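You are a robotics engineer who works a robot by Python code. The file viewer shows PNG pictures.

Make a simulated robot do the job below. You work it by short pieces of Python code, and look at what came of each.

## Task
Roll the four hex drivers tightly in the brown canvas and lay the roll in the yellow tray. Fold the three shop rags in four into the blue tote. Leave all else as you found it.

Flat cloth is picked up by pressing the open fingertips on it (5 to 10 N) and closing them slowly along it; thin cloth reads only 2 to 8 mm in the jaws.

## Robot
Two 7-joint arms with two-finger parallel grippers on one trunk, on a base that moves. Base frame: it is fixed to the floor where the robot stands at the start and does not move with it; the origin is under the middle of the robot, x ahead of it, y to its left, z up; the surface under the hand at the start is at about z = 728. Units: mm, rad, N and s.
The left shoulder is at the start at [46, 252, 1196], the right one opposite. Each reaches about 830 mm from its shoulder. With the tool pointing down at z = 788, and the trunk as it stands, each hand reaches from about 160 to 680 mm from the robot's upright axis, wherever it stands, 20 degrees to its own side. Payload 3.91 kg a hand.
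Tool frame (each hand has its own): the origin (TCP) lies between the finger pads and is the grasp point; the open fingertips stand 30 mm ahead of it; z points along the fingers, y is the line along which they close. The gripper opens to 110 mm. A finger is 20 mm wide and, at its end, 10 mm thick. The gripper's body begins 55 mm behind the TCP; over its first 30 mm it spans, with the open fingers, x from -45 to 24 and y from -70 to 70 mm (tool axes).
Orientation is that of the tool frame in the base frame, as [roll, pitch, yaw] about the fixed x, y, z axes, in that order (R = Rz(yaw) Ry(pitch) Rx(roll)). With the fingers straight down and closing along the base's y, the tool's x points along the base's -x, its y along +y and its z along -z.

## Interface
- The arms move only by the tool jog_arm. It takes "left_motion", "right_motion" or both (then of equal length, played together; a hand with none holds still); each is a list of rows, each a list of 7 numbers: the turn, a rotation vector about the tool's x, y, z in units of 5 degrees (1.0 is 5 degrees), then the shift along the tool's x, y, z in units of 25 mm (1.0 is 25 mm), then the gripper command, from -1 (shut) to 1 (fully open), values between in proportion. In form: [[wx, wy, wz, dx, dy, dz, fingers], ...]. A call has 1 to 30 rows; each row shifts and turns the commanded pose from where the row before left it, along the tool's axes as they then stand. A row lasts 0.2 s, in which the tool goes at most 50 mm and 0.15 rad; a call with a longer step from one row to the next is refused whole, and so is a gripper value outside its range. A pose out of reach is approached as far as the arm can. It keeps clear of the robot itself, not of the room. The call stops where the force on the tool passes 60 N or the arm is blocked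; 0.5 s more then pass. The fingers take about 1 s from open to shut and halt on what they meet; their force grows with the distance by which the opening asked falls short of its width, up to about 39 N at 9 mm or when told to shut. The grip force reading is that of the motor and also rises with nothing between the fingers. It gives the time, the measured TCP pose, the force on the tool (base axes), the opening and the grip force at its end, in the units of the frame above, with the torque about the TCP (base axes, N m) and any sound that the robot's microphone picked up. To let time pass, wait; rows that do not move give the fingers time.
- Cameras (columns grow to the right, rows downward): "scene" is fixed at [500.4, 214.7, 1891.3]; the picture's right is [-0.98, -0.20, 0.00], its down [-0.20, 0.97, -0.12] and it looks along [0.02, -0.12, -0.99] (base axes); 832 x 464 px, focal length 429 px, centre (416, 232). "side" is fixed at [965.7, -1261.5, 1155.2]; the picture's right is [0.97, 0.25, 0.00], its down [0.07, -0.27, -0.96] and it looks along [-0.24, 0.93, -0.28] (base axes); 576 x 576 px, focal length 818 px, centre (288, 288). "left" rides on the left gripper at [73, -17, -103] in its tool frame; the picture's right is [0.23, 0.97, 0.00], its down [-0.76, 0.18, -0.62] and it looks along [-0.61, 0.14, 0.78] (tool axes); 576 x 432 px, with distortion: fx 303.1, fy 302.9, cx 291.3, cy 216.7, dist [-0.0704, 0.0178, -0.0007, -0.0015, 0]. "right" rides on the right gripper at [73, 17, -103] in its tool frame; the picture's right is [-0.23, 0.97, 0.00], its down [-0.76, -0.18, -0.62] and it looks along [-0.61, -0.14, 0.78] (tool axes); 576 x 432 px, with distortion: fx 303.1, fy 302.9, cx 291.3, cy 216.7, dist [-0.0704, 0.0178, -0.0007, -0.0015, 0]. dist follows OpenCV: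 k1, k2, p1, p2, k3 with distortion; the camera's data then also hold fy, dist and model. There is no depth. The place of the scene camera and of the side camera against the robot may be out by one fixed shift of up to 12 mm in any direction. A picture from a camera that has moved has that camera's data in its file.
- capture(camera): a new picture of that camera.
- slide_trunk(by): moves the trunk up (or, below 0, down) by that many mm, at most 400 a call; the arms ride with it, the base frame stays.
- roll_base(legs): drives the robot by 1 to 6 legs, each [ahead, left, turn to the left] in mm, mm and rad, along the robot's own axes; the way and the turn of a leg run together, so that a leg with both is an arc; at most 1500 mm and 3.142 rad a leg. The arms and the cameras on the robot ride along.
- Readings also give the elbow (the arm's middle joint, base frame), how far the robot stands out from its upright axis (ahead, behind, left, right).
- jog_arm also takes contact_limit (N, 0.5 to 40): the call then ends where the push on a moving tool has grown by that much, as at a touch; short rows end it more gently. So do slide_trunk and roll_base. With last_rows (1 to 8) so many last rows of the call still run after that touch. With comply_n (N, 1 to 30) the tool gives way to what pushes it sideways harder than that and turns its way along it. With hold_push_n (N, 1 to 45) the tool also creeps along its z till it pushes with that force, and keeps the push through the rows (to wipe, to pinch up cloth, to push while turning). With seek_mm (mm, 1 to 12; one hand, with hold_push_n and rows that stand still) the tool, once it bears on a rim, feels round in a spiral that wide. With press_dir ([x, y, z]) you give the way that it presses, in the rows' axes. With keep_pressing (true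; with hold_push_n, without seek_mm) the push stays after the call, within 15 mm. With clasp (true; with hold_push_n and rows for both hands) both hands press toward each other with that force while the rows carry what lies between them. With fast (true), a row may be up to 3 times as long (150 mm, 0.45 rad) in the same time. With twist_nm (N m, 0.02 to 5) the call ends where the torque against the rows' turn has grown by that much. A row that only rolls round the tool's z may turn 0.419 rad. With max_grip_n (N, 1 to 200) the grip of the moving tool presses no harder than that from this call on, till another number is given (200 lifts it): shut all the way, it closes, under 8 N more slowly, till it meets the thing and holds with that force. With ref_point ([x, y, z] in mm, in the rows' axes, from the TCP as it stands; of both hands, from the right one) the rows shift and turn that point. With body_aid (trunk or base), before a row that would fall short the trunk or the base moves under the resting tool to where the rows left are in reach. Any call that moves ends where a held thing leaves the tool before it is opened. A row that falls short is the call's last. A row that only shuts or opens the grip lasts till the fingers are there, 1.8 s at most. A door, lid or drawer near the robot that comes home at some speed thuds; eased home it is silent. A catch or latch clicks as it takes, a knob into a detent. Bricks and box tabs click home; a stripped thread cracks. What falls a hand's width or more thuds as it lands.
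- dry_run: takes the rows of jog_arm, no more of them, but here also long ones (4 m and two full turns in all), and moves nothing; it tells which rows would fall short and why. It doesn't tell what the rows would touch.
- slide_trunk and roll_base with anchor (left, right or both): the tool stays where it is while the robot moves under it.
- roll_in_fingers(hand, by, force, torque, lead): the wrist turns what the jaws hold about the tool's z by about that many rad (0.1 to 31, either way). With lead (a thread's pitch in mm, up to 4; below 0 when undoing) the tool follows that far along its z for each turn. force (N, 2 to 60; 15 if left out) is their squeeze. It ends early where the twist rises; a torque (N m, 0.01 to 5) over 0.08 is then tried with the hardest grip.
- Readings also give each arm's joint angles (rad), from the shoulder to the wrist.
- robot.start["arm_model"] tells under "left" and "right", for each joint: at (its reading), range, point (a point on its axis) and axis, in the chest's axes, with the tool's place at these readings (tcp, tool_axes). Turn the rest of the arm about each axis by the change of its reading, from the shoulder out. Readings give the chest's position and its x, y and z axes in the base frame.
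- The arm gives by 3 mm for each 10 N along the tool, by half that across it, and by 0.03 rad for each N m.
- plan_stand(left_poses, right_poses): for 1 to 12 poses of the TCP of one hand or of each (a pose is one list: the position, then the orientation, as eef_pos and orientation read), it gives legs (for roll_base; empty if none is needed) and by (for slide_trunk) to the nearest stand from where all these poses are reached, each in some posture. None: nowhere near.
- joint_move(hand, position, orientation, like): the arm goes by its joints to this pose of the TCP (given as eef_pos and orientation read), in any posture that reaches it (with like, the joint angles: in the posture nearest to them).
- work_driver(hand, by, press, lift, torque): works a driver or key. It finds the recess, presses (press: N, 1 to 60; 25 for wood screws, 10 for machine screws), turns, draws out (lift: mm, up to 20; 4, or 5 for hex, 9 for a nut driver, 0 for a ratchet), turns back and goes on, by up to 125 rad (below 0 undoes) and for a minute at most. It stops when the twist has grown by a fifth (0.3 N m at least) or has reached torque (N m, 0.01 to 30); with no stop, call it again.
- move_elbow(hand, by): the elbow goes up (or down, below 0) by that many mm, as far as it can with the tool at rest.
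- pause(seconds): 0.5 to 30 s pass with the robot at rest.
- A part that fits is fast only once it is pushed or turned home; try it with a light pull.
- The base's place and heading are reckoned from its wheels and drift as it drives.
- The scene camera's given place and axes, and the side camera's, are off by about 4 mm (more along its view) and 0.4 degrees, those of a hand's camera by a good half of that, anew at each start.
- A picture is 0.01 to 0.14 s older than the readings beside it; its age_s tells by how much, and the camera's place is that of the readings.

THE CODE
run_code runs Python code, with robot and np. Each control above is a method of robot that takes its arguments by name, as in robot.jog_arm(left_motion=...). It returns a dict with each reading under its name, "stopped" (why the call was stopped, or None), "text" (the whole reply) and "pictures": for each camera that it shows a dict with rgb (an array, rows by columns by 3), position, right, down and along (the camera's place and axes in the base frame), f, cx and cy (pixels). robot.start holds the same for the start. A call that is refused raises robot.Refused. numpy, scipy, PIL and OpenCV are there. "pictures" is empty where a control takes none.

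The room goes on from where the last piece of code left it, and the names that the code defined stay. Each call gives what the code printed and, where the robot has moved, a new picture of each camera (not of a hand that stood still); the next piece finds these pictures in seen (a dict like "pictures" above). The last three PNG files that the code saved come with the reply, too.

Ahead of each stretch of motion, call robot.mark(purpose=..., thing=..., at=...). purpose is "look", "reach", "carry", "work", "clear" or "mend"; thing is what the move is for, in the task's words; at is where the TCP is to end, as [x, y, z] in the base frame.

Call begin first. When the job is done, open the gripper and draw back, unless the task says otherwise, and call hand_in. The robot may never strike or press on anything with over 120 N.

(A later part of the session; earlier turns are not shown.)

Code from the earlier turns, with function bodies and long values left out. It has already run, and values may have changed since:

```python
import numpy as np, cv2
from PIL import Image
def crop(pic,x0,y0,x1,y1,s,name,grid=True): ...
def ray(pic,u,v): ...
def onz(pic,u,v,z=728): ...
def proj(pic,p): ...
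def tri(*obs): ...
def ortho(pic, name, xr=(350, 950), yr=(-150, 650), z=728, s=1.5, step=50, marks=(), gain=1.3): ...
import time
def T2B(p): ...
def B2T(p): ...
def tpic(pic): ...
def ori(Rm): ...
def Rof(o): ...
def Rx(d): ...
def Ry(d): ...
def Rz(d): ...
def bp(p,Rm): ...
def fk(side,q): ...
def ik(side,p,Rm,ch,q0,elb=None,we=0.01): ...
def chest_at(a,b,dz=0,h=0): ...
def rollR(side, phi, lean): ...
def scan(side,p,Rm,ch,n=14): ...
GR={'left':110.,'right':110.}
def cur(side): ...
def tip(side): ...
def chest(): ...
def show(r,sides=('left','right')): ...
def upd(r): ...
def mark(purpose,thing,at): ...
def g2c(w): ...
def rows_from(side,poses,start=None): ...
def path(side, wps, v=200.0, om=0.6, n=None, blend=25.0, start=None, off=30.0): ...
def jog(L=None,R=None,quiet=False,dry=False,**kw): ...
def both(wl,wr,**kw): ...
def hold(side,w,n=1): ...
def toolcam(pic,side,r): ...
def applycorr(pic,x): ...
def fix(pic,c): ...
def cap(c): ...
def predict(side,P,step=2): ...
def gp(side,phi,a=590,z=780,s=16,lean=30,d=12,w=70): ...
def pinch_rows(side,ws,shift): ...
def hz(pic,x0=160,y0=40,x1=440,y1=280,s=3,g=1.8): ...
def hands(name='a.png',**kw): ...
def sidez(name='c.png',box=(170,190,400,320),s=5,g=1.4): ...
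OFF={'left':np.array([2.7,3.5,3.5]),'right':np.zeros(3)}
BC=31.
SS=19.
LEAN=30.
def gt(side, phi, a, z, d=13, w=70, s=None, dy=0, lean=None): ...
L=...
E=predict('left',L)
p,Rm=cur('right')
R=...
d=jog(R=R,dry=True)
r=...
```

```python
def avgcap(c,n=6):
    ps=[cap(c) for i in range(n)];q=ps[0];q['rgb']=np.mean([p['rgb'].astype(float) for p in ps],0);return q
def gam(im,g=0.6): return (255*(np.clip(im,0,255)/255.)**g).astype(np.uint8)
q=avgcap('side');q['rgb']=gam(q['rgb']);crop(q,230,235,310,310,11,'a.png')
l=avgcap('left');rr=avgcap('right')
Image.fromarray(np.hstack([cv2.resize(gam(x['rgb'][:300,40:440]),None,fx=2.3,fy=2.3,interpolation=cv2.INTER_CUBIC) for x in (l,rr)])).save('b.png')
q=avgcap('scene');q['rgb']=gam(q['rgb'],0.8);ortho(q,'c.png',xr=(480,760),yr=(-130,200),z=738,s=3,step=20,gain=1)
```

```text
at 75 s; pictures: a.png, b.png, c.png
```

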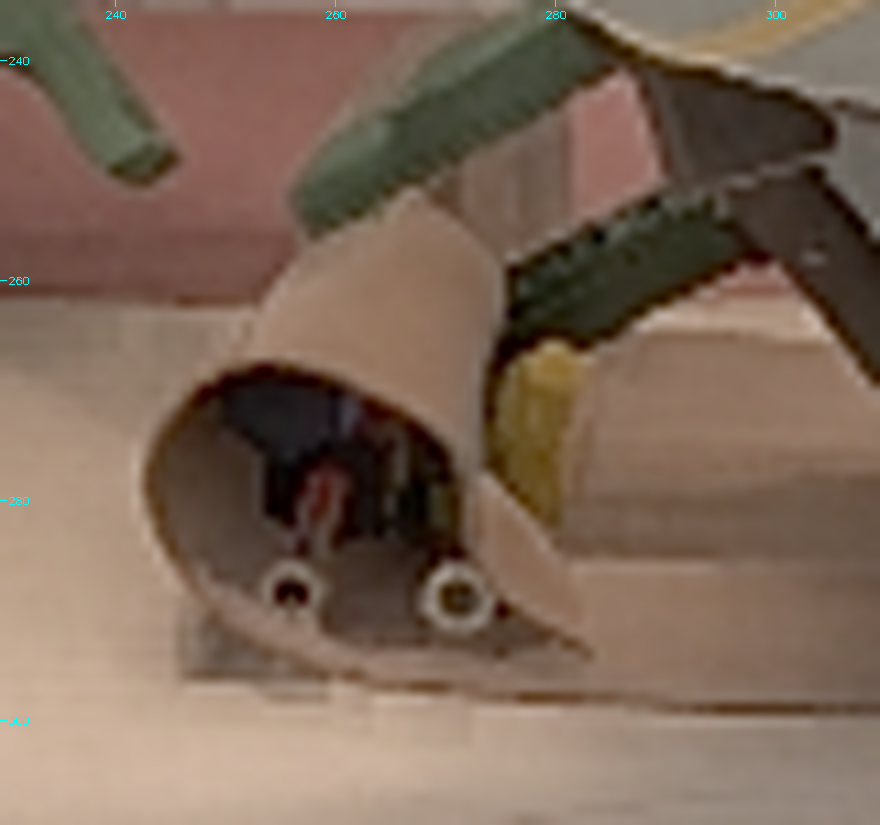

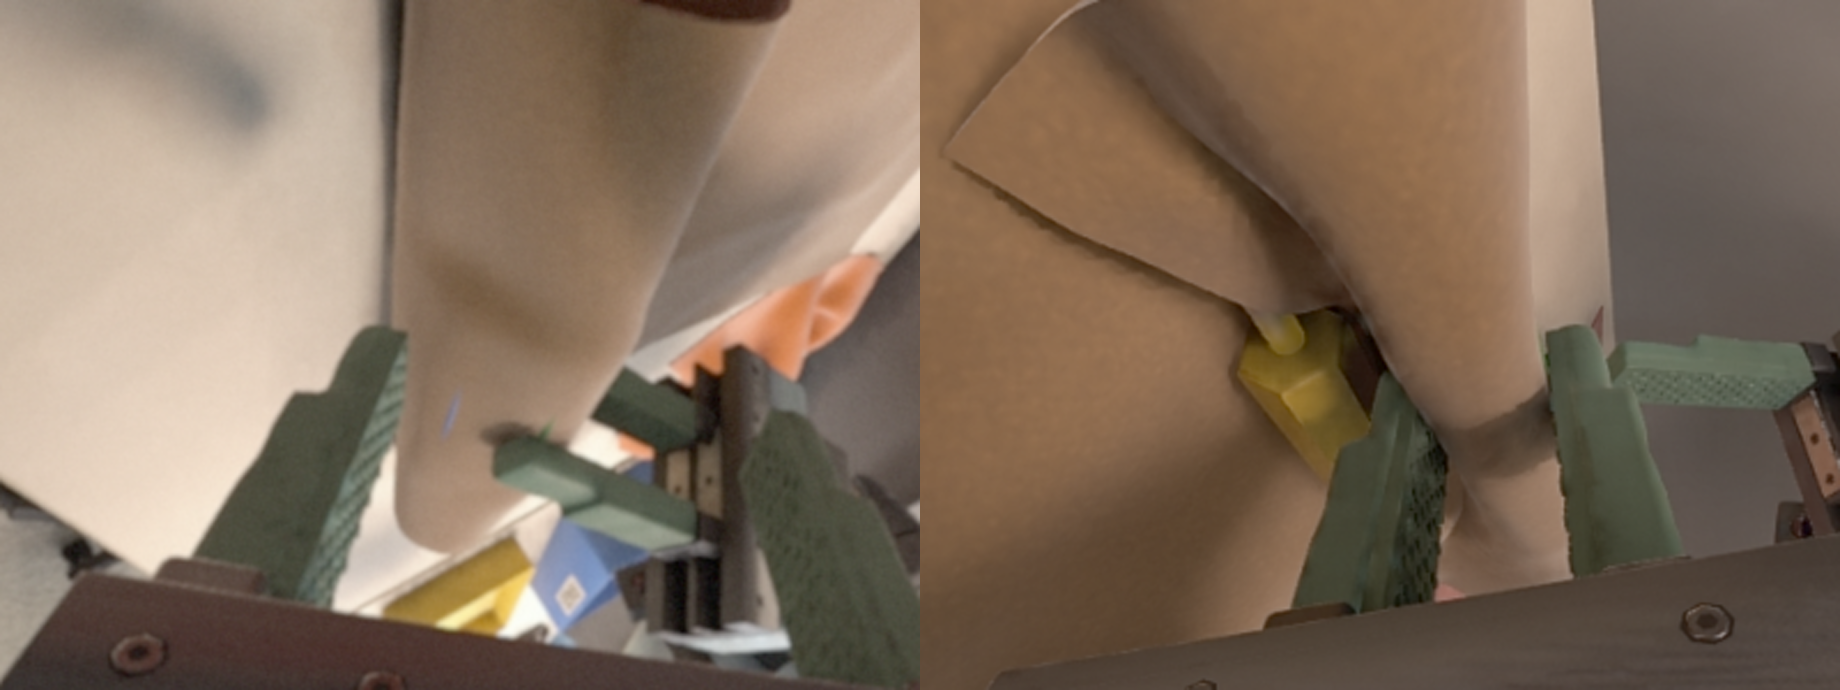

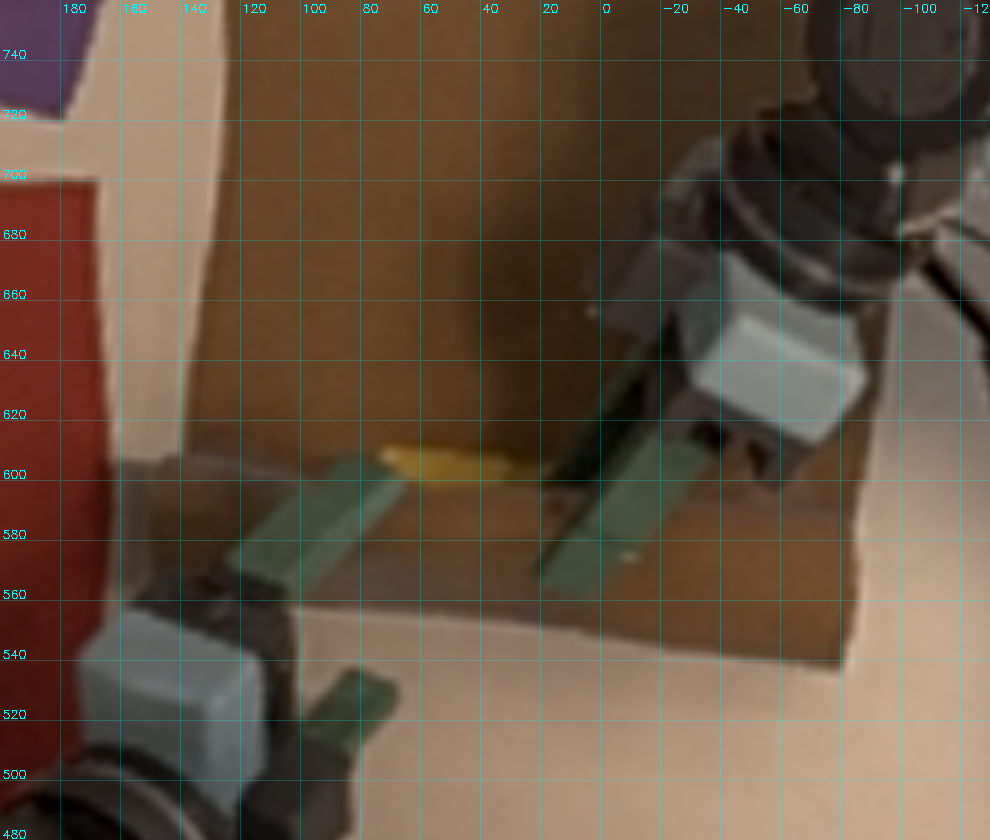

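```python
import shutil,os
print([ (x,shutil.which(x)) for x in ('gcc','cc','g++','clang')],os.cpu_count())
```

```text
[('gcc', None), ('cc', None), ('g++', None), ('clang', None)] 2
at 75 s; pictures: none, as the robot has not moved
```

```python
import copy
class Sim:
    def __init__(s,mu_rr=.3,mu_rc=.3,mu_cc=.5,mu_t=.45,mu_p=1.2):
        s.n=114;s.h=4.;s.mu=(mu_rr,mu_rc,mu_cc,mu_t,mu_p);s.t=0
        # flap draped over a 2x2 stack at x=0
        P=np.array([[42,3.6],[29,4.5],[27.5,12],[27,35],[20,46],[-20,46],[-28,35],[-28,10],[-20,1],[400,1.]])
        L=np.r_[0,np.cumsum(np.linalg.norm(np.diff(P,axis=0),axis=1))];u=np.arange(s.n)*s.h
        s.x=np.interp(u,L,P[:,0])+1j*np.interp(u,L,P[:,1]);s.v=np.zeros(s.n,complex)
        s.c=np.array([-12.4+12.5j,12.4+12.5j,-12.2+33.6j,12.6+33.6j]);s.th=np.zeros(4);s.cv=np.zeros(4,complex);s.w=np.zeros(4)
        s.H=np.array([[0,150,0,80,80,15.],[0,250,0,80,80,15.]]) # tip x,z,phi,gap,cmd,fmax
        s.Hv=np.zeros((2,4));s.gf=np.zeros(2);s.hf=np.zeros(2,complex)
        s.fp=np.zeros((s.n+24,9));s.fs=np.zeros(s.n);s.k=0
    def step(s,dt=2e-4):
        n=s.n;K=12.;rr,rc,cc,mt,mp=s.mu
        e6=np.exp(1j*np.pi/3*np.arange(6))
        arm=(12.1*np.exp(1j*s.th)[:,None]*e6).ravel();X=np.r_[s.x,np.repeat(s.c,6)+arm];V=np.r_[s.v,np.repeat(s.cv,6)+1j*np.repeat(s.w,6)*arm]
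        ph=np.repeat(np.radians(s.H[:,2]),2);ey=np.exp(-1j*ph);ez=-1j*ey;sg=np.array([1,-1,1,-1]);tp=np.repeat(s.H[:,0]+1j*s.H[:,1],2)
        fc=tp+ey*sg*(np.repeat(s.H[:,3],2)/2+5)-ez*40
        fw=-np.radians(np.repeat(s.Hv[:,2],2));fv=np.repeat(s.Hv[:,0]+1j*s.Hv[:,1],2)+1j*fw*(fc-tp)+ey*sg*np.repeat(s.Hv[:,3],2)/2
        C=np.r_[s.c,fc];CV=np.r_[s.cv,fv];W=np.r_[s.w,fw]
        if s.k%15==0:
            D=X[:,None]-C;m=np.zeros((n+24,9),bool);m[:,:4]=abs(D[:,:4])<15.5
            q=D[:,4:]*np.conj(ey);m[:,4:8]=(abs(q.real)<8.5)&(abs(q.imag)<43.5);m[:,8]=X.imag<3
            m[n+np.arange(24),np.repeat(np.arange(4),6)]=False;s.fp[~m]=0
            s.ih,s.jh=np.nonzero(m[:,:4]);s.i2,s.j2=np.nonzero(m[:,4:8]);s.it=np.nonzero(m[:,8])[0]
            s.I=np.r_[s.ih,s.i2,s.it];s.J=np.r_[s.jh,s.j2+4,np.full(len(s.it),8)];cl=s.I<n
            s.MU=np.where(s.J<4,np.where(cl,rc,rr),np.where(s.J<8,mp,mt));s.rad=cl*1.0
            mid=(s.x[1:]+s.x[:-1])/2;DD=abs(s.x[:,None]-mid);DD[np.tril_indices(n,2,n-1)]=99;j=DD.argmin(1);ok=DD[np.arange(n),j]<4.6
            s.fs[~ok]=0;s.si=np.nonzero(ok)[0];s.sj=j[ok]
        s.k+=1
        D=X[s.ih]-s.c[s.jh];a=np.angle(D)-s.th[s.jh];N1=np.exp(1j*(s.th[s.jh]+(np.floor(a/(np.pi/3))+.5)*np.pi/3));d1=(D*np.conj(N1)).real-10.48
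        q=(X[s.i2]-fc[s.j2])*np.conj(ey[s.j2]);qq=np.clip(q.real,-3,3)+1j*np.clip(q.imag,-38,38);o=q-qq;ao=abs(o)+1e-9;N2=o/ao*ey[s.j2];d2=ao-2
        N=np.r_[N1,N2,np.full(len(s.it),1j)];pen=s.rad-np.r_[d1,d2,X[s.it].imag]
        C=np.r_[C,0];CV=np.r_[CV,0];W=np.r_[W,0];r=X[s.I]-C[s.J];rv=(V[s.I]-CV[s.J]-1j*W[s.J]*r)*np.conj(N)
        fn=np.where(pen>0,np.maximum(K*pen-.002*rv.real,0),0);ft=np.clip(s.fp[s.I,s.J]-K*.6*rv.imag*dt,-s.MU*fn,s.MU*fn);s.fp[s.I,s.J]=ft
        f=(fn+1j*ft)*N;bc=lambda i,z,m:np.bincount(i,z.real,m)+1j*np.bincount(i,z.imag,m)
        F=bc(s.I,f,n+24);FB=-bc(s.J,f,9);TB=-np.bincount(s.J,(np.conj(r)*f).imag,9)
        Fc=F[:n]-0.0022j
        e=np.diff(s.x);l=abs(e);u=e/l;ts=(25*(l-s.h)+.001*(np.diff(s.v)*np.conj(u)).real)*u;Fc[:-1]+=ts;Fc[1:]-=ts
        b=np.diff(e)*(3.2/64);Fc[:-2]-=b;Fc[1:-1]+=2*b;Fc[2:]-=b
        if len(s.si):
            i,j=s.si,s.sj;t=np.clip(((s.x[i]-s.x[j])*np.conj(u[j])).real/l[j],0,1);o=s.x[i]-s.x[j]-t*e[j];ao=abs(o)+1e-9;Ns=o/ao
            rv=(s.v[i]-s.v[j]*(1-t)-s.v[j+1]*t)*np.conj(Ns);fn=np.where(ao<2.2,np.maximum(K*(2.2-ao)-.001*rv.real,0),0)
            ft=np.clip(s.fs[i]-K*.5*rv.imag*dt,-cc*fn,cc*fn);s.fs[i]=ft;f=(fn+1j*ft)*Ns
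            Fc+=bc(np.r_[i,j,j+1],np.r_[f,-f*(1-t),-f*t],n)
        s.v=s.v*(1-8*dt)+Fc/4e-6*dt;s.x=s.x+s.v*dt
        Fr=FB[:4]+F[n:].reshape(4,6).sum(1)-.5j;Tr=TB[:4]+(np.conj(arm)*F[n:]).imag.reshape(4,6).sum(1)
        s.cv=s.cv*(1-25*dt)+Fr/5e-5*dt;s.w=s.w*(1-25*dt)+Tr/5e-3*dt;s.c=s.c+s.cv*dt;s.th=s.th+s.w*dt
        g=((FB[4:8]*np.conj(ey)).real*sg).reshape(2,2).mean(1);s.gf+=.02*(g-s.gf);s.hf+=.01*(FB[4:8].reshape(2,2).sum(1)-s.hf)
        s.Hv[:,3]=np.clip((s.gf-np.clip(4.3*(s.H[:,3]-s.H[:,4]),-30,s.H[:,5]))*6,-70,90);s.H[:,:4]+=s.Hv*dt;s.t+=dt
    def go(s,T,A=None,B=None):
        for k,g in enumerate((A,B)):
            s.Hv[k,:3]=0
            if g is not None:
                s.Hv[k,:3]=(np.array(g[:3])-s.H[k,:3])/T;s.H[k,4]=g[3]
                if len(g)>4:s.H[k,5]=g[4]
        for i in range(int(round(T/2e-4))): s.step()
    def img(s,cx=0,txt=''):
        im=np.full((250,300,3),255,np.uint8);f=lambda z:np.stack([150+2*(z.real-cx),240-2*z.imag],-1).round().astype(np.int32)
        cv2.line(im,(0,240),(300,240),(0,0,0),1)
        for k in range(2):
            ey=np.exp(-1j*np.radians(s.H[k,2]));tp=s.H[k,0]+1j*s.H[k,1]
            for sg in (1,-1): cv2.polylines(im,[f(tp+ey*(sg*(s.H[k,3]/2+np.array([0,10,10,0]))+1j*np.array([0,0,80,80])))],True,[(0,0,0),(200,0,200)][k],1)
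        for k,col in enumerate([(220,40,40),(230,200,0),(40,160,40),(40,80,220)]): cv2.fillPoly(im,[f(s.c[k]+12.1*np.exp(1j*(s.th[k]+np.pi/3*np.arange(6))))],col)
        cv2.polylines(im,[f(s.x)],False,(140,80,20),2);cv2.circle(im,tuple(int(v) for v in f(s.x[:1])[0]),3,(0,200,200),-1)
        a=np.unwrap(np.angle(s.x-s.c.mean()));cv2.putText(im,f'{txt} w{s.H[0,3]:.0f}/{s.H[1,3]:.0f} n{(a[0]-a[-1])/-6.283*-1:.2f}',(3,12),0,0.4,(0,0,0),1);return im
def sheet(ims,name,w=6):
    ims=ims+[np.zeros_like(ims[0])]*(-len(ims)%w);Image.fromarray(np.vstack([np.hstack(ims[i:i+w]) for i in range(0,len(ims),w)])).save(name)
def hp(x,z,phi,w,d=13,f=15): return (x-d*np.sin(np.radians(phi)),z-d*np.cos(np.radians(phi)),phi,w,f)
t0=time.time();ims=[]
for mu in (.15,.3,.5):
    s=Sim(mu,mu);s.H[0,:5]=(0,10,0,74,74);s.go(.2);ims.append(s.img(txt=f'mu{mu}'))
    s.go(.6,hp(0,23,0,0));ims.append(s.img())
    for x,z,p in ((-9,45,10),(-29,57,30),(-48,57,52),(-44,45,52)):
        s.go(.4,hp(x,z,p,0));ims.append(s.img(x))
sheet(ims,'a.png');print(time.time()-t0)
```

```text
10.907841205596924
at 75 s; pictures: a.png
```

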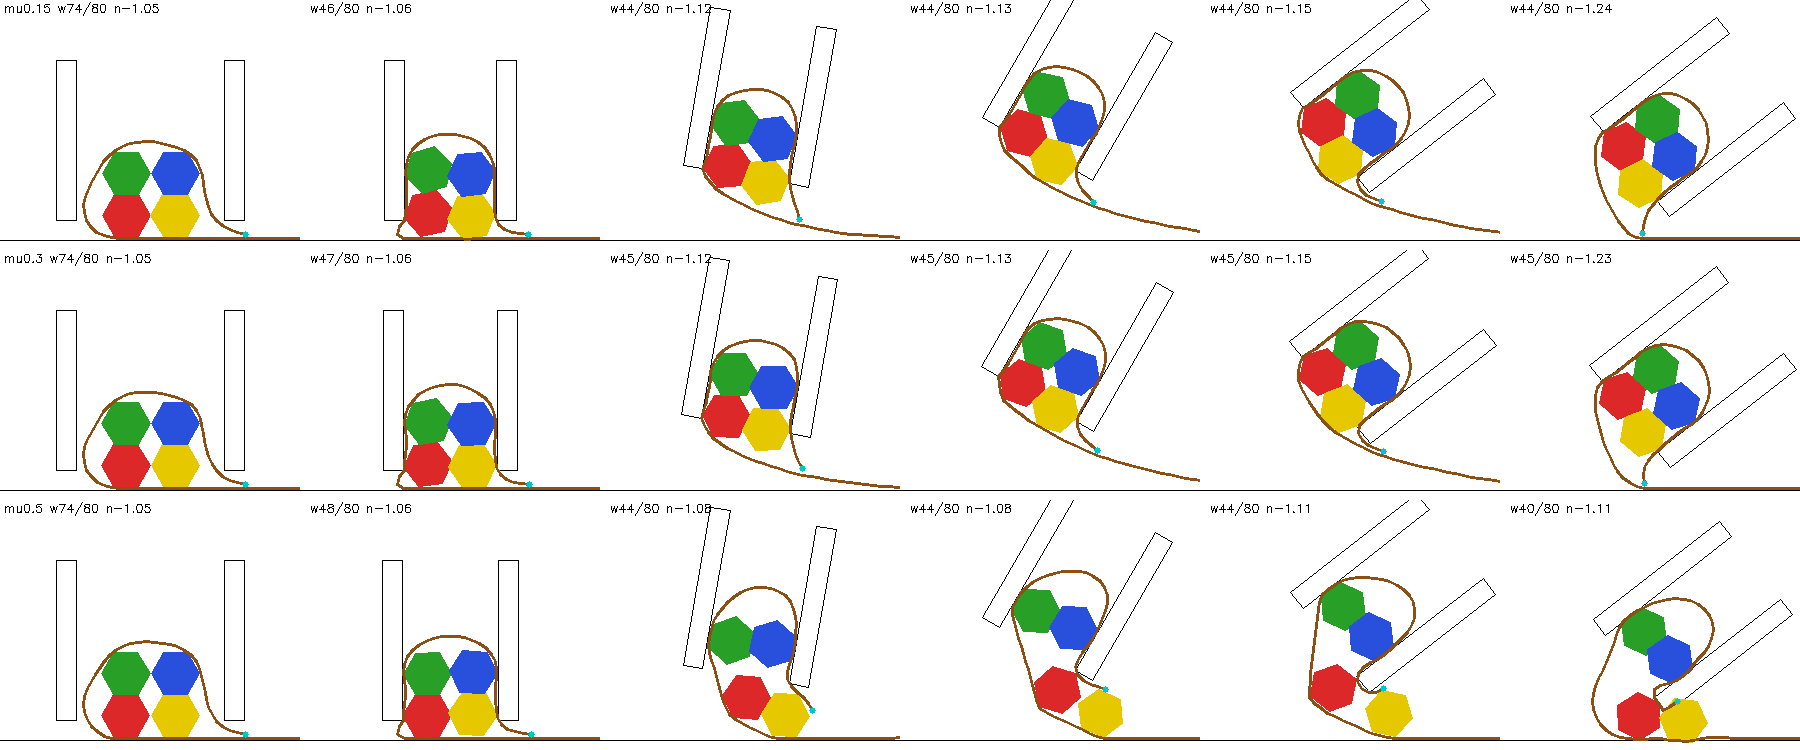

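```python
def Sim_wind(s):
    a=np.unwrap(np.angle(s.x-s.c.mean()));return (a[-1]-a[0])/6.283
def low(xf,phi,w,cl,cmd=None,f=15):
    # pose with the lower fingertip cl above the bench and the front pad's tip at xf
    p=np.radians(phi);return (xf-w/2*np.cos(p),cl+(w/2+9)*abs(np.sin(p)),phi,w if cmd is None else cmd,f)
def s31(mu,mu2=None):
    s=Sim(mu,mu if mu2 is None else mu2)
    P=np.array([[47,3.6],[39,5],[37,14],[25,36],[18,42],[4,42],[-34,24],[-38,12],[-32,1],[400,1.]])
    L=np.r_[0,np.cumsum(np.linalg.norm(np.diff(P,axis=0),axis=1))];u=np.arange(s.n)*s.h
    s.x=np.interp(u,L,P[:,0])+1j*np.interp(u,L,P[:,1]);s.c=np.array([0+12.5j,24.5+12.5j,12.2+31j,-24.5+12.5j]);s.th[2]=np.pi/6
    s.go(.3);return s
def single(s,p0,p1,W,ims,f=15,back=0,cl=3):
    x=s.c.real;xf=x.max()+14;xb=x.min()-15;wo=xf-xb+14;xc=(xf+xb)/2
    s.H[0,:5]=(xc,70,p0,wo,wo);g=low(xf+7,p0,wo,cl);s.H[0,0]=g[0]+(70-g[1])*np.tan(np.radians(p0));s.go(.3,g)
    s.go(.7,low(xf,p0,W,cl,f=f));s.go(.15);ims.append(s.img(xc,'grip'));w=s.H[0,3]
    for k in (1,2,3):
        p=p0+(p1-p0)*k/3;s.go(.25,low(xf-back*k/3-np.radians(p-p0)*15,p,w,cl,W,f))
    ims.append(s.img(xc,'turn'));xe=xf-back-np.radians(p1-p0)*15
    s.go(.3,low(xe+4,p1,w+18,cl));g=s.H[0].copy();s.go(.4,(g[0]+60*np.sin(np.radians(p1)),g[1]+60*np.cos(np.radians(p1)),p1,w+18));s.H[0,1]=150;s.go(.25);ims.append(s.img(xc,'free'))
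t0=time.time();ims=[]
for mu in (.25,.6):
    s=s31(mu)
    for i in range(4):
        single(s,0 if i==0 else -20,40,45,ims)
sheet(ims,'a.png');print(time.time()-t0)
```

```text
32.70445108413696
at 75 s; pictures: a.png
```

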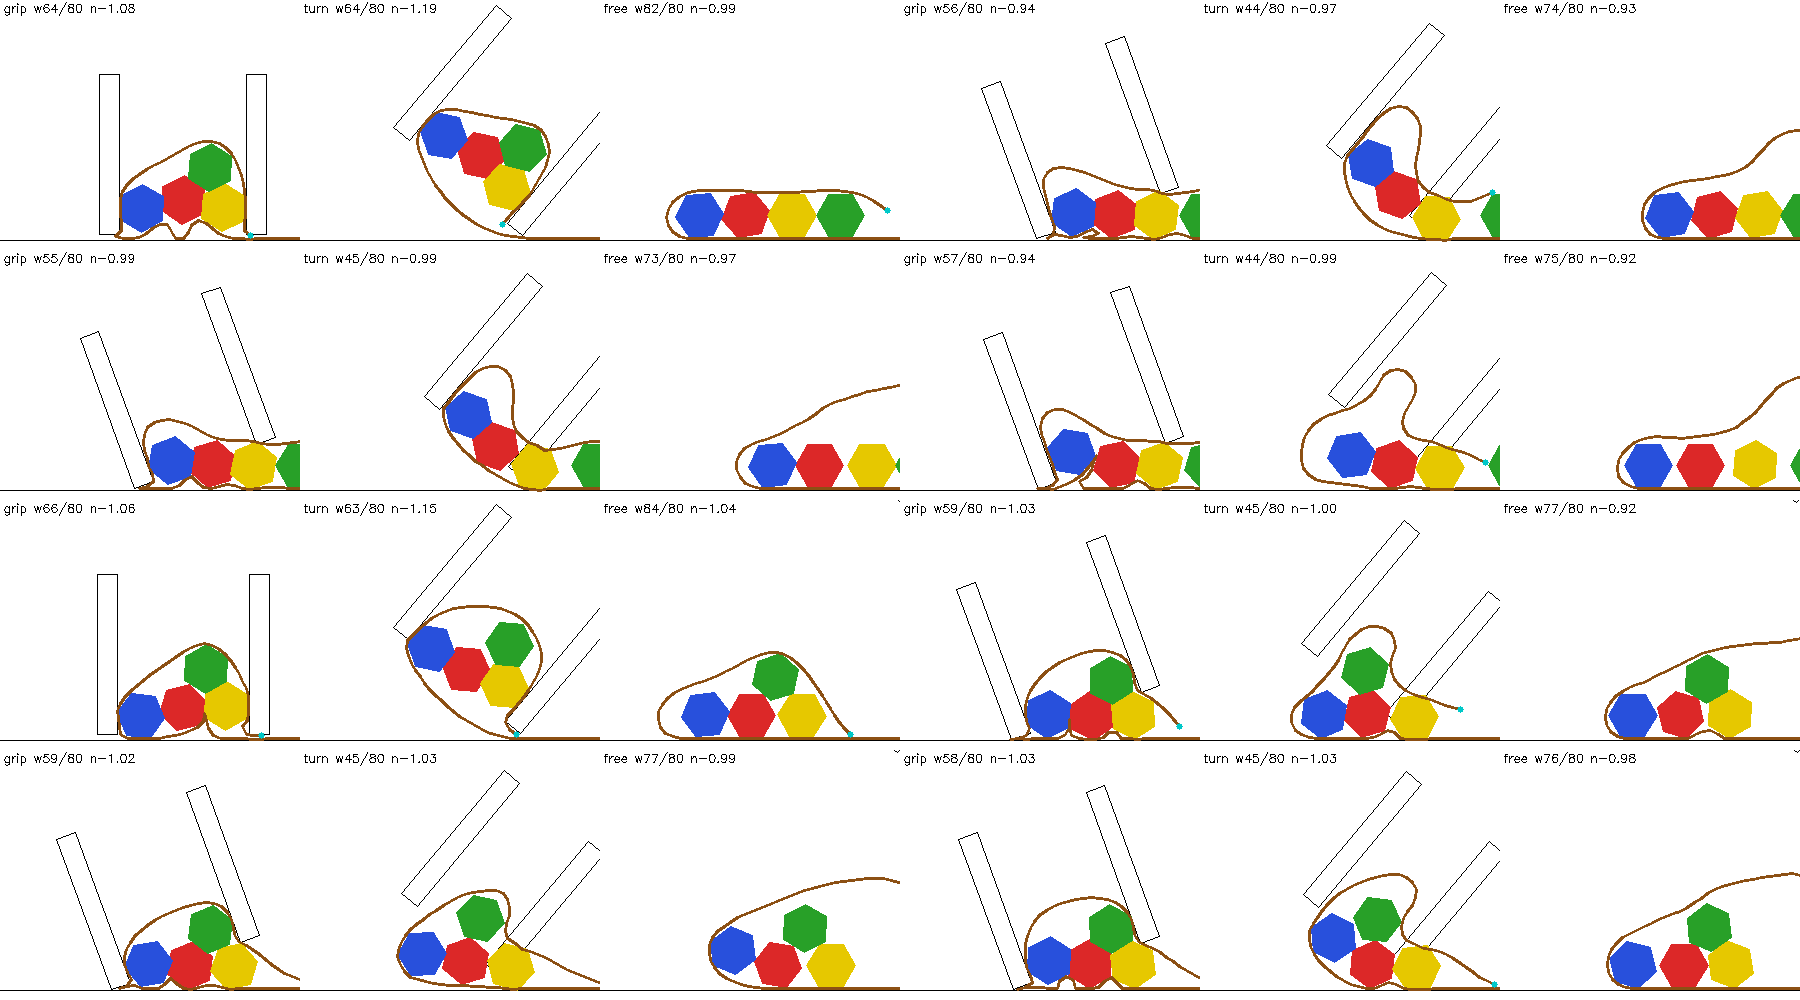

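```python
def bundle(s,phi):
    # centre and width of the rods as seen by jaws at phi
    ey=np.exp(-1j*np.radians(phi));V=(s.c[:,None]+12.1*np.exp(1j*(s.th[:,None]+np.pi/3*np.arange(6)))).ravel()
    return s.c.mean(),np.ptp((V*np.conj(ey)).real)
def pose(c,phi,d,w,f=15,cmd=None):
    t=c-1j*np.exp(-1j*np.radians(phi))*d;return (t.real,t.imag,phi,w if cmd is None else cmd,f)
def hmin(phi,d,w,cl): p=np.radians(phi);return cl+d*np.cos(p)+(w/2+9)*abs(np.sin(p))
def G(k,g): return dict(A=g) if k==0 else dict(B=g)
def run2(s,plan,ims,W=45,f=12,cl=4,back=10,tag=''):
    # plan: (phi0,phi1,dmax) per stroke, hands alternate
    x=s.c.real;c=complex((x.max()+x.min())/2,24);wo=np.ptp(x)+42;prev=None
    for i,(p0,p1,dm) in enumerate(plan):
        k=i%2
        if i: wo=84 if i<3 else 76
        d=min(dm,(c.imag-cl-(wo/2+9)*abs(np.sin(np.radians(p0))))/np.cos(np.radians(p0)))
        s.H[k,:5]=(*pose(c,p0,-45,wo)[:3],wo,wo);s.go(.35,**G(k,pose(c,p0,d,wo)));s.go(.6,**G(k,pose(c,p0,d,W,f)))
        if i<4: ims.append(s.img(c.real,f'{tag}grip{i} d{d:.0f}'))
        if prev:
            j,pp,dd,ww=prev;ey=np.exp(-1j*np.radians(pp));c2=c-ey*5
            s.go(.25,**G(j,pose(c2,pp,dd,ww+16)));s.go(.35,**G(j,pose(c2,pp,-45,ww+16)));s.H[j,1]=200
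            if i<4: ims.append(s.img(c.real,'alone'))
        w=s.H[k,3];x0=c.real
        for m in range(1,6):
            p=p0+(p1-p0)*m/5;h=hmin(p,d,w,cl+3*m/5)
            if i>=2: h=max(h,44)
            c=complex(x0-back*m/5,max(h,24));s.go(.18,**G(k,pose(c,p,d,W,f)))
        if i<3 or i==len(plan)-1 or i==4: ims.append(s.img(c.real,f'turn{i}'))
        prev=(k,p1,d,s.H[k,3])
    return s
t0=time.time();ims=[]
for mu in (.25,.6):
    s=s31(mu);run2(s,[(0,60,20),(-5,45,25),(-30,55,22),(-35,45,20),(-40,50,18),(-45,45,18)],ims,tag=f'{mu} ')
sheet(ims,'a.png');print(time.time()-t0)
```

```text
48.03531241416931
at 75 s; pictures: a.png
```

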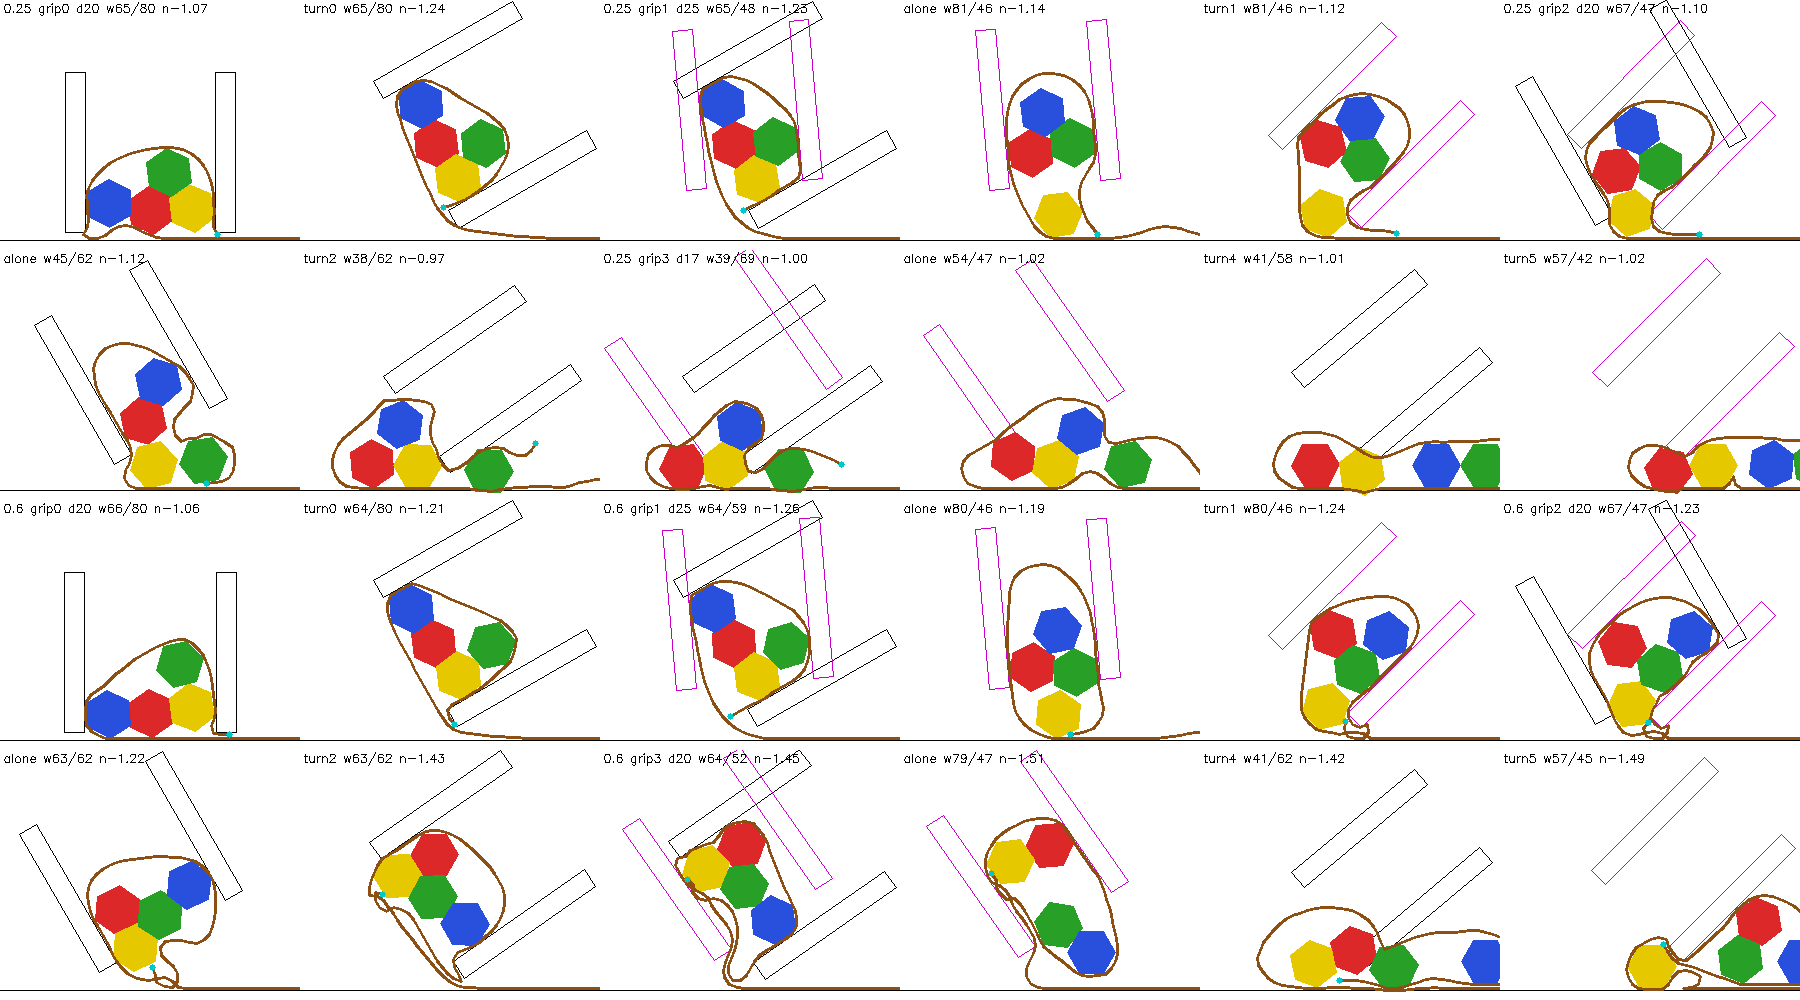

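```python
def runner(s,inc,N,adv,ims,vx=45,gain=12,start=4,cx=None,tag='',shots=2):
    # lower face of a finger inclined by inc, pointing ahead and down
    phi=-(90-inc);ey=np.exp(-1j*np.radians(phi));ez=-1j*ey
    near=s.x[abs(s.x-s.c.mean())<55];i=np.argmax((near*np.conj(ey)).real);pt=near[i]
    g=60;tp=pt+ez*start+ey*(g/2+10+4);s.H[0,:5]=(tp.real,tp.imag,phi,g,g);s.H[0,5]=1e3;s.Hv[0]=0;s.hf[:]=0
    x0=s.c.real.mean();ti=np.tan(np.radians(inc));k=0;on=False;nx=1
    while k<1200:
        Fz=s.hf[0].imag;on=on or Fz>.6*N
        v=vx if on else 0
        s.Hv[0,:3]=(v,np.clip(gain*(Fz-N),-45,60)-v/2*ti,0);s.H[0,3]=s.H[0,4]=g
        for _ in range(25): s.step()
        k+=1;d=(s.H[0,0]-tp.real)/2
        if d>adv*nx/shots-.01: ims.append(s.img(s.c.real.mean(),f'{tag}x{s.c.real.mean():.0f} F{s.hf[0].real:.1f}'));nx+=1
        if d>adv:break
    s.H[0,1]=200;s.go(.3)
t0=time.time();ims=[]
for mu,st in ((.25,0),(.6,0),(.25,1),(.6,1)):
    s=s31(mu) if st==0 else Sim(mu,mu)
    s.go(.1)
    for i in range(3): runner(s,20,4,40,ims,tag=f'{mu} ')
sheet(ims,'a.png');print(time.time()-t0)
```

```text
70.65484809875488
at 75 s; pictures: a.png
```

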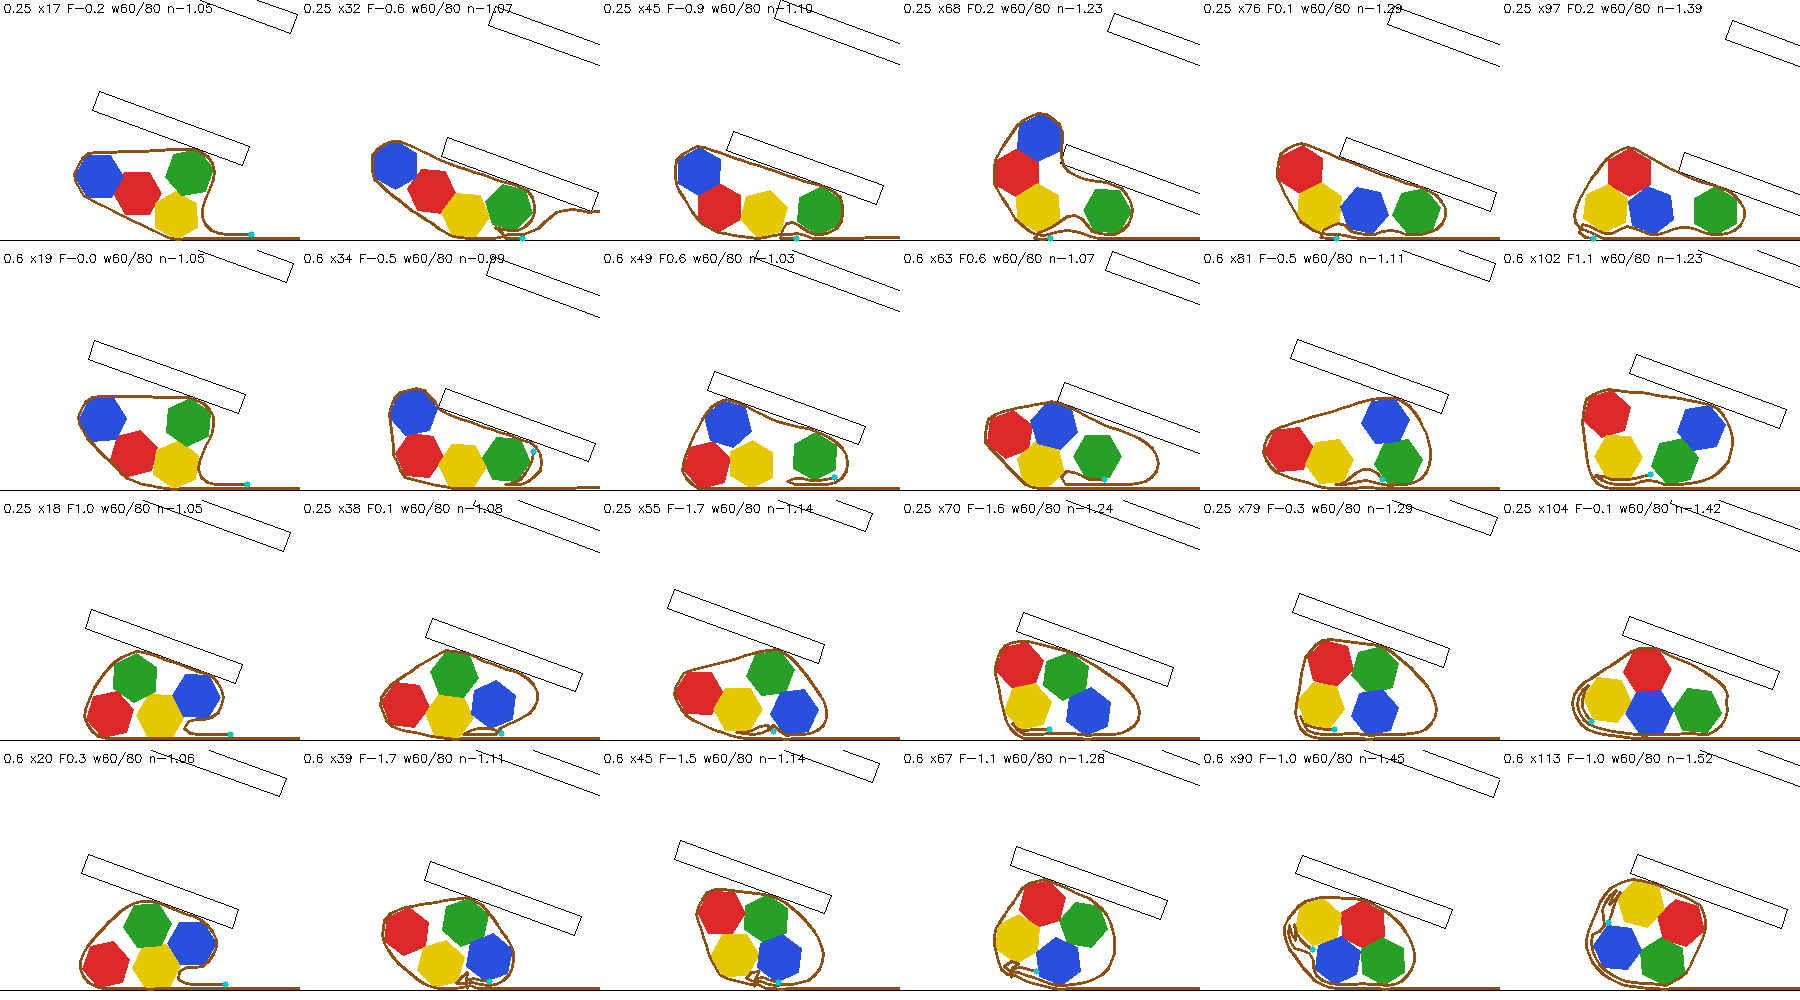

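```python
def s31b(mu,mup,cut,gx=12.2):
    s=Sim(mu,mu,mu_p=mup)
    P=np.array([[47,3.6],[39,5],[37.5,14],[gx+13,37],[gx+6,44],[gx-8,44],[-34,24],[-38,12],[-32,1],[450,1.]])
    L=np.r_[0,np.cumsum(np.linalg.norm(np.diff(P,axis=0),axis=1))];u=np.arange(s.n)*s.h+cut
    s.x=np.interp(u,L,P[:,0])+1j*np.interp(u,L,P[:,1]);s.c=np.array([0+12.5j,24.5+12.5j,gx+31j,-24.5+12.5j]);s.th[2]=np.pi/6
    s.go(.3);return s
t0=time.time();ims=[]
for mu,mup,cut,inc,gx in ((.3,.7,15,0,12.2),(.6,.7,15,0,12.2),(.3,.7,15,10,12.2),(.6,1.,25,10,12.2),(.4,.8,15,5,-12.2)):
    s=s31b(mu,mup,cut,gx)
    runner(s,inc,4,50,ims,tag=f'{mu} i{inc} ',shots=3,start=10)
    runner(s,inc,4,50,ims,tag='',shots=2,start=10)
    runner(s,inc,4,50,ims,tag='',shots=1,start=10)
sheet(ims,'a.png');print(time.time()-t0)
```

```text
82.038489818573
at 75 s; pictures: a.png
```

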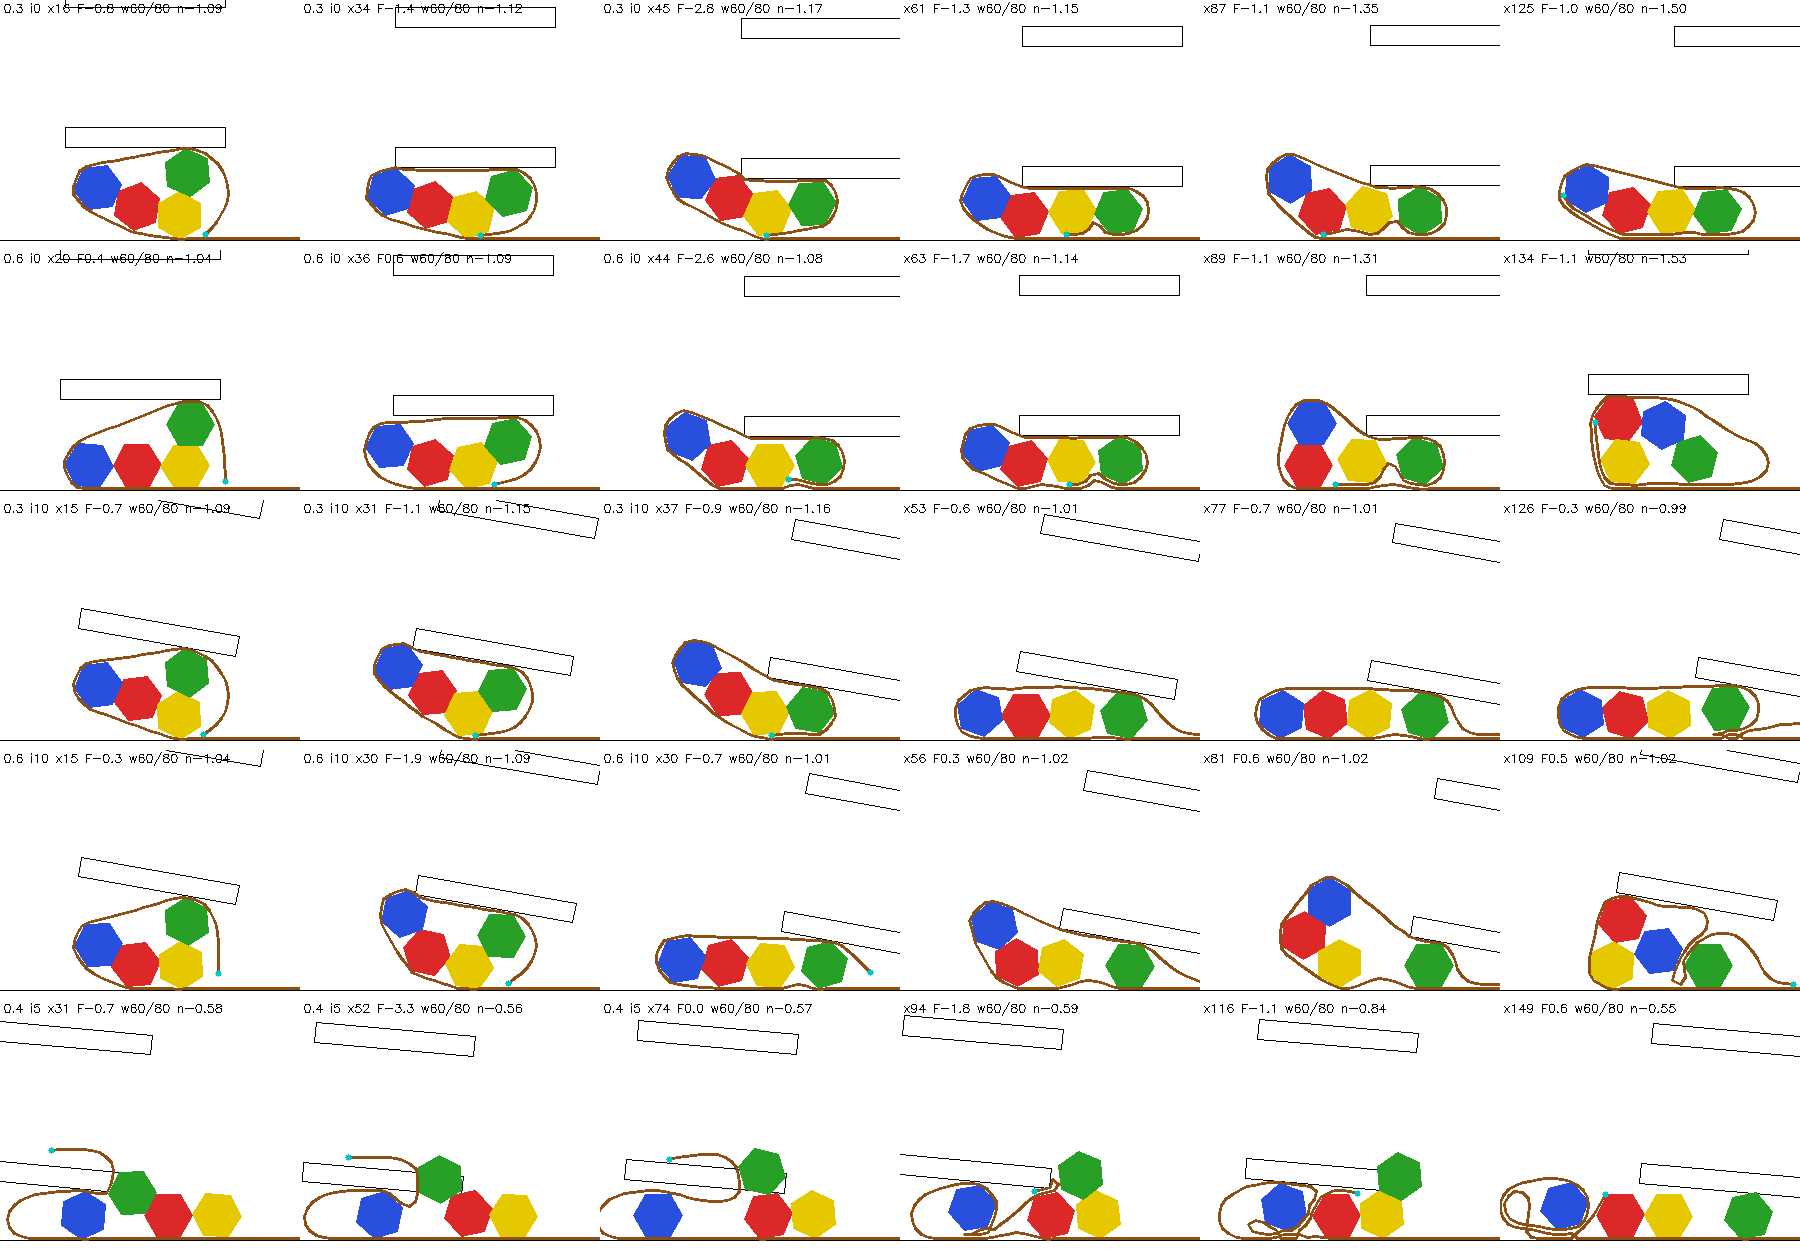

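```python
def s22(mu,mup,sur,mcc=.5):
    s=Sim(mu,mu,mu_cc=mcc,mu_p=mup)
    P=np.array([[90,3.4],[32,3.6],[27.5,12],[27,35],[20,46],[-20,46],[-28,35],[-28,10],[-20,1],[450,1.]])
    L=np.r_[0,np.cumsum(np.linalg.norm(np.diff(P,axis=0),axis=1))];u=np.arange(s.n)*s.h+58-sur
    s.x=np.interp(u,L,P[:,0])+1j*np.interp(u,L,P[:,1]);s.go(.15);return s
def perim(s):
    a=np.unwrap(np.angle(s.x-s.c.mean()));i0=np.argmax(a[:30]);a=a[i0]-a
    k=np.nonzero(a[i0:]>6.283)[0]
    return (k[0]*4 if len(k) else -1),i0*4
t0=time.time();ims=[]
for inc,N,sur in ((0,3,10),(10,3,10),(20,3,10),(30,3,10),(10,6,10),(20,6,-8)):
    for mu,mup in ((.3,.9),(.6,1.2)):
        s=s22(mu,mup,sur);tmp=[]
        runner(s,inc,N,45,tmp,shots=1,start=6);runner(s,inc,N,45,tmp,shots=1,start=6)
        ims.append(s.img(s.c.real.mean(),f'i{inc} N{N} s{sur} mu{mu} {perim(s)}'))
sheet(ims,'a.png');print(time.time()-t0)
```

```text
99.40011930465698
at 75 s; pictures: a.png
```

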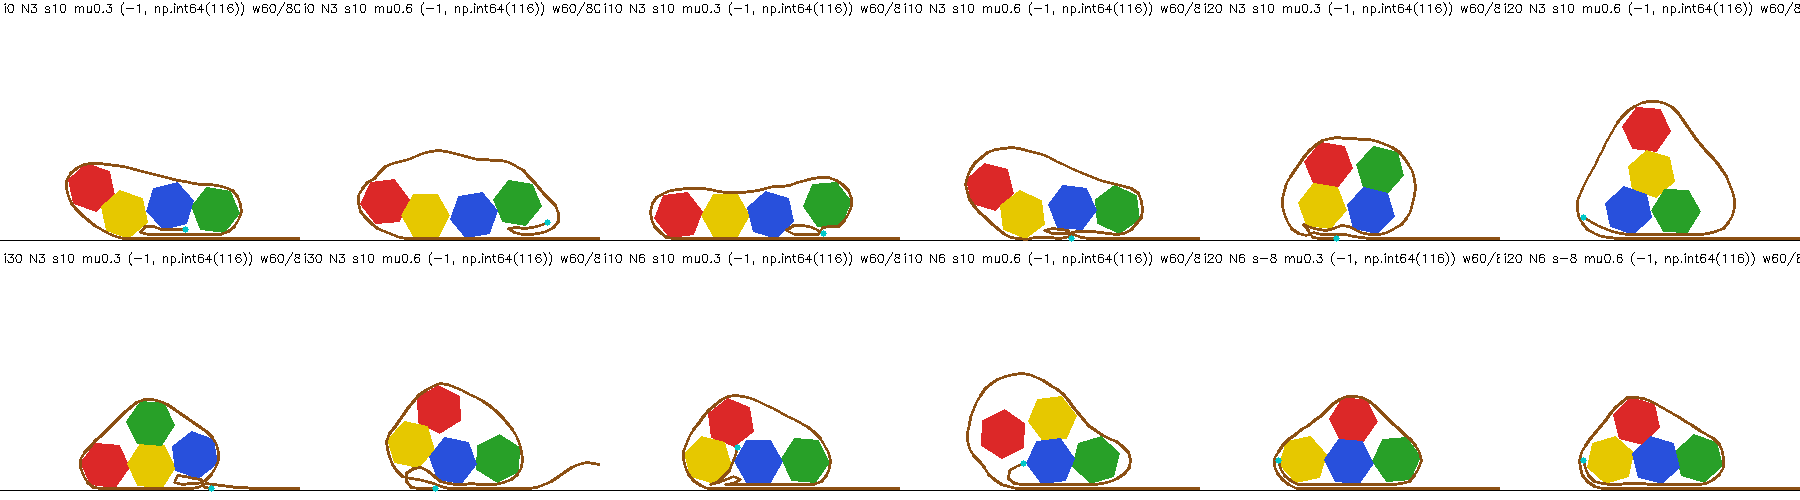

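```python
mark('mend','hex drivers in canvas',[558,3,800])
st=R[-1][:2]
def jogs(side,P,st,**kw):
    rows=rows_from(side,P,start=st);r=upd(robot.jog_arm(**{side+'_motion':rows},**kw));GR[side]=P[-1][2];show(r,[side]);return r
P=path('right',[([581,13.5,784],rollR('right',48,30),0),([574,13.5,787],rollR('right',15,30),0),([557,13.5,780],rollR('right',-5,30),0)],start=st,off=20,v=45,om=0.45,blend=4)
r=jogs('right',P,st)
sidez('c.png',box=(200,190,360,320),s=6)
```

```text
t 77.7 stopped: None
  right tip [558.8  18.  774.8] z [ 0.08  0.51 -0.85] w 24.2 gf 14.1 F [0.8 0.8 4.7] elb [ 480. -397.  953.] q [ 1.07  0.25 -1.4   1.81  0.75 -1.13 -0.16]
at 78 s; pictures: scene, right, side, c.png
```

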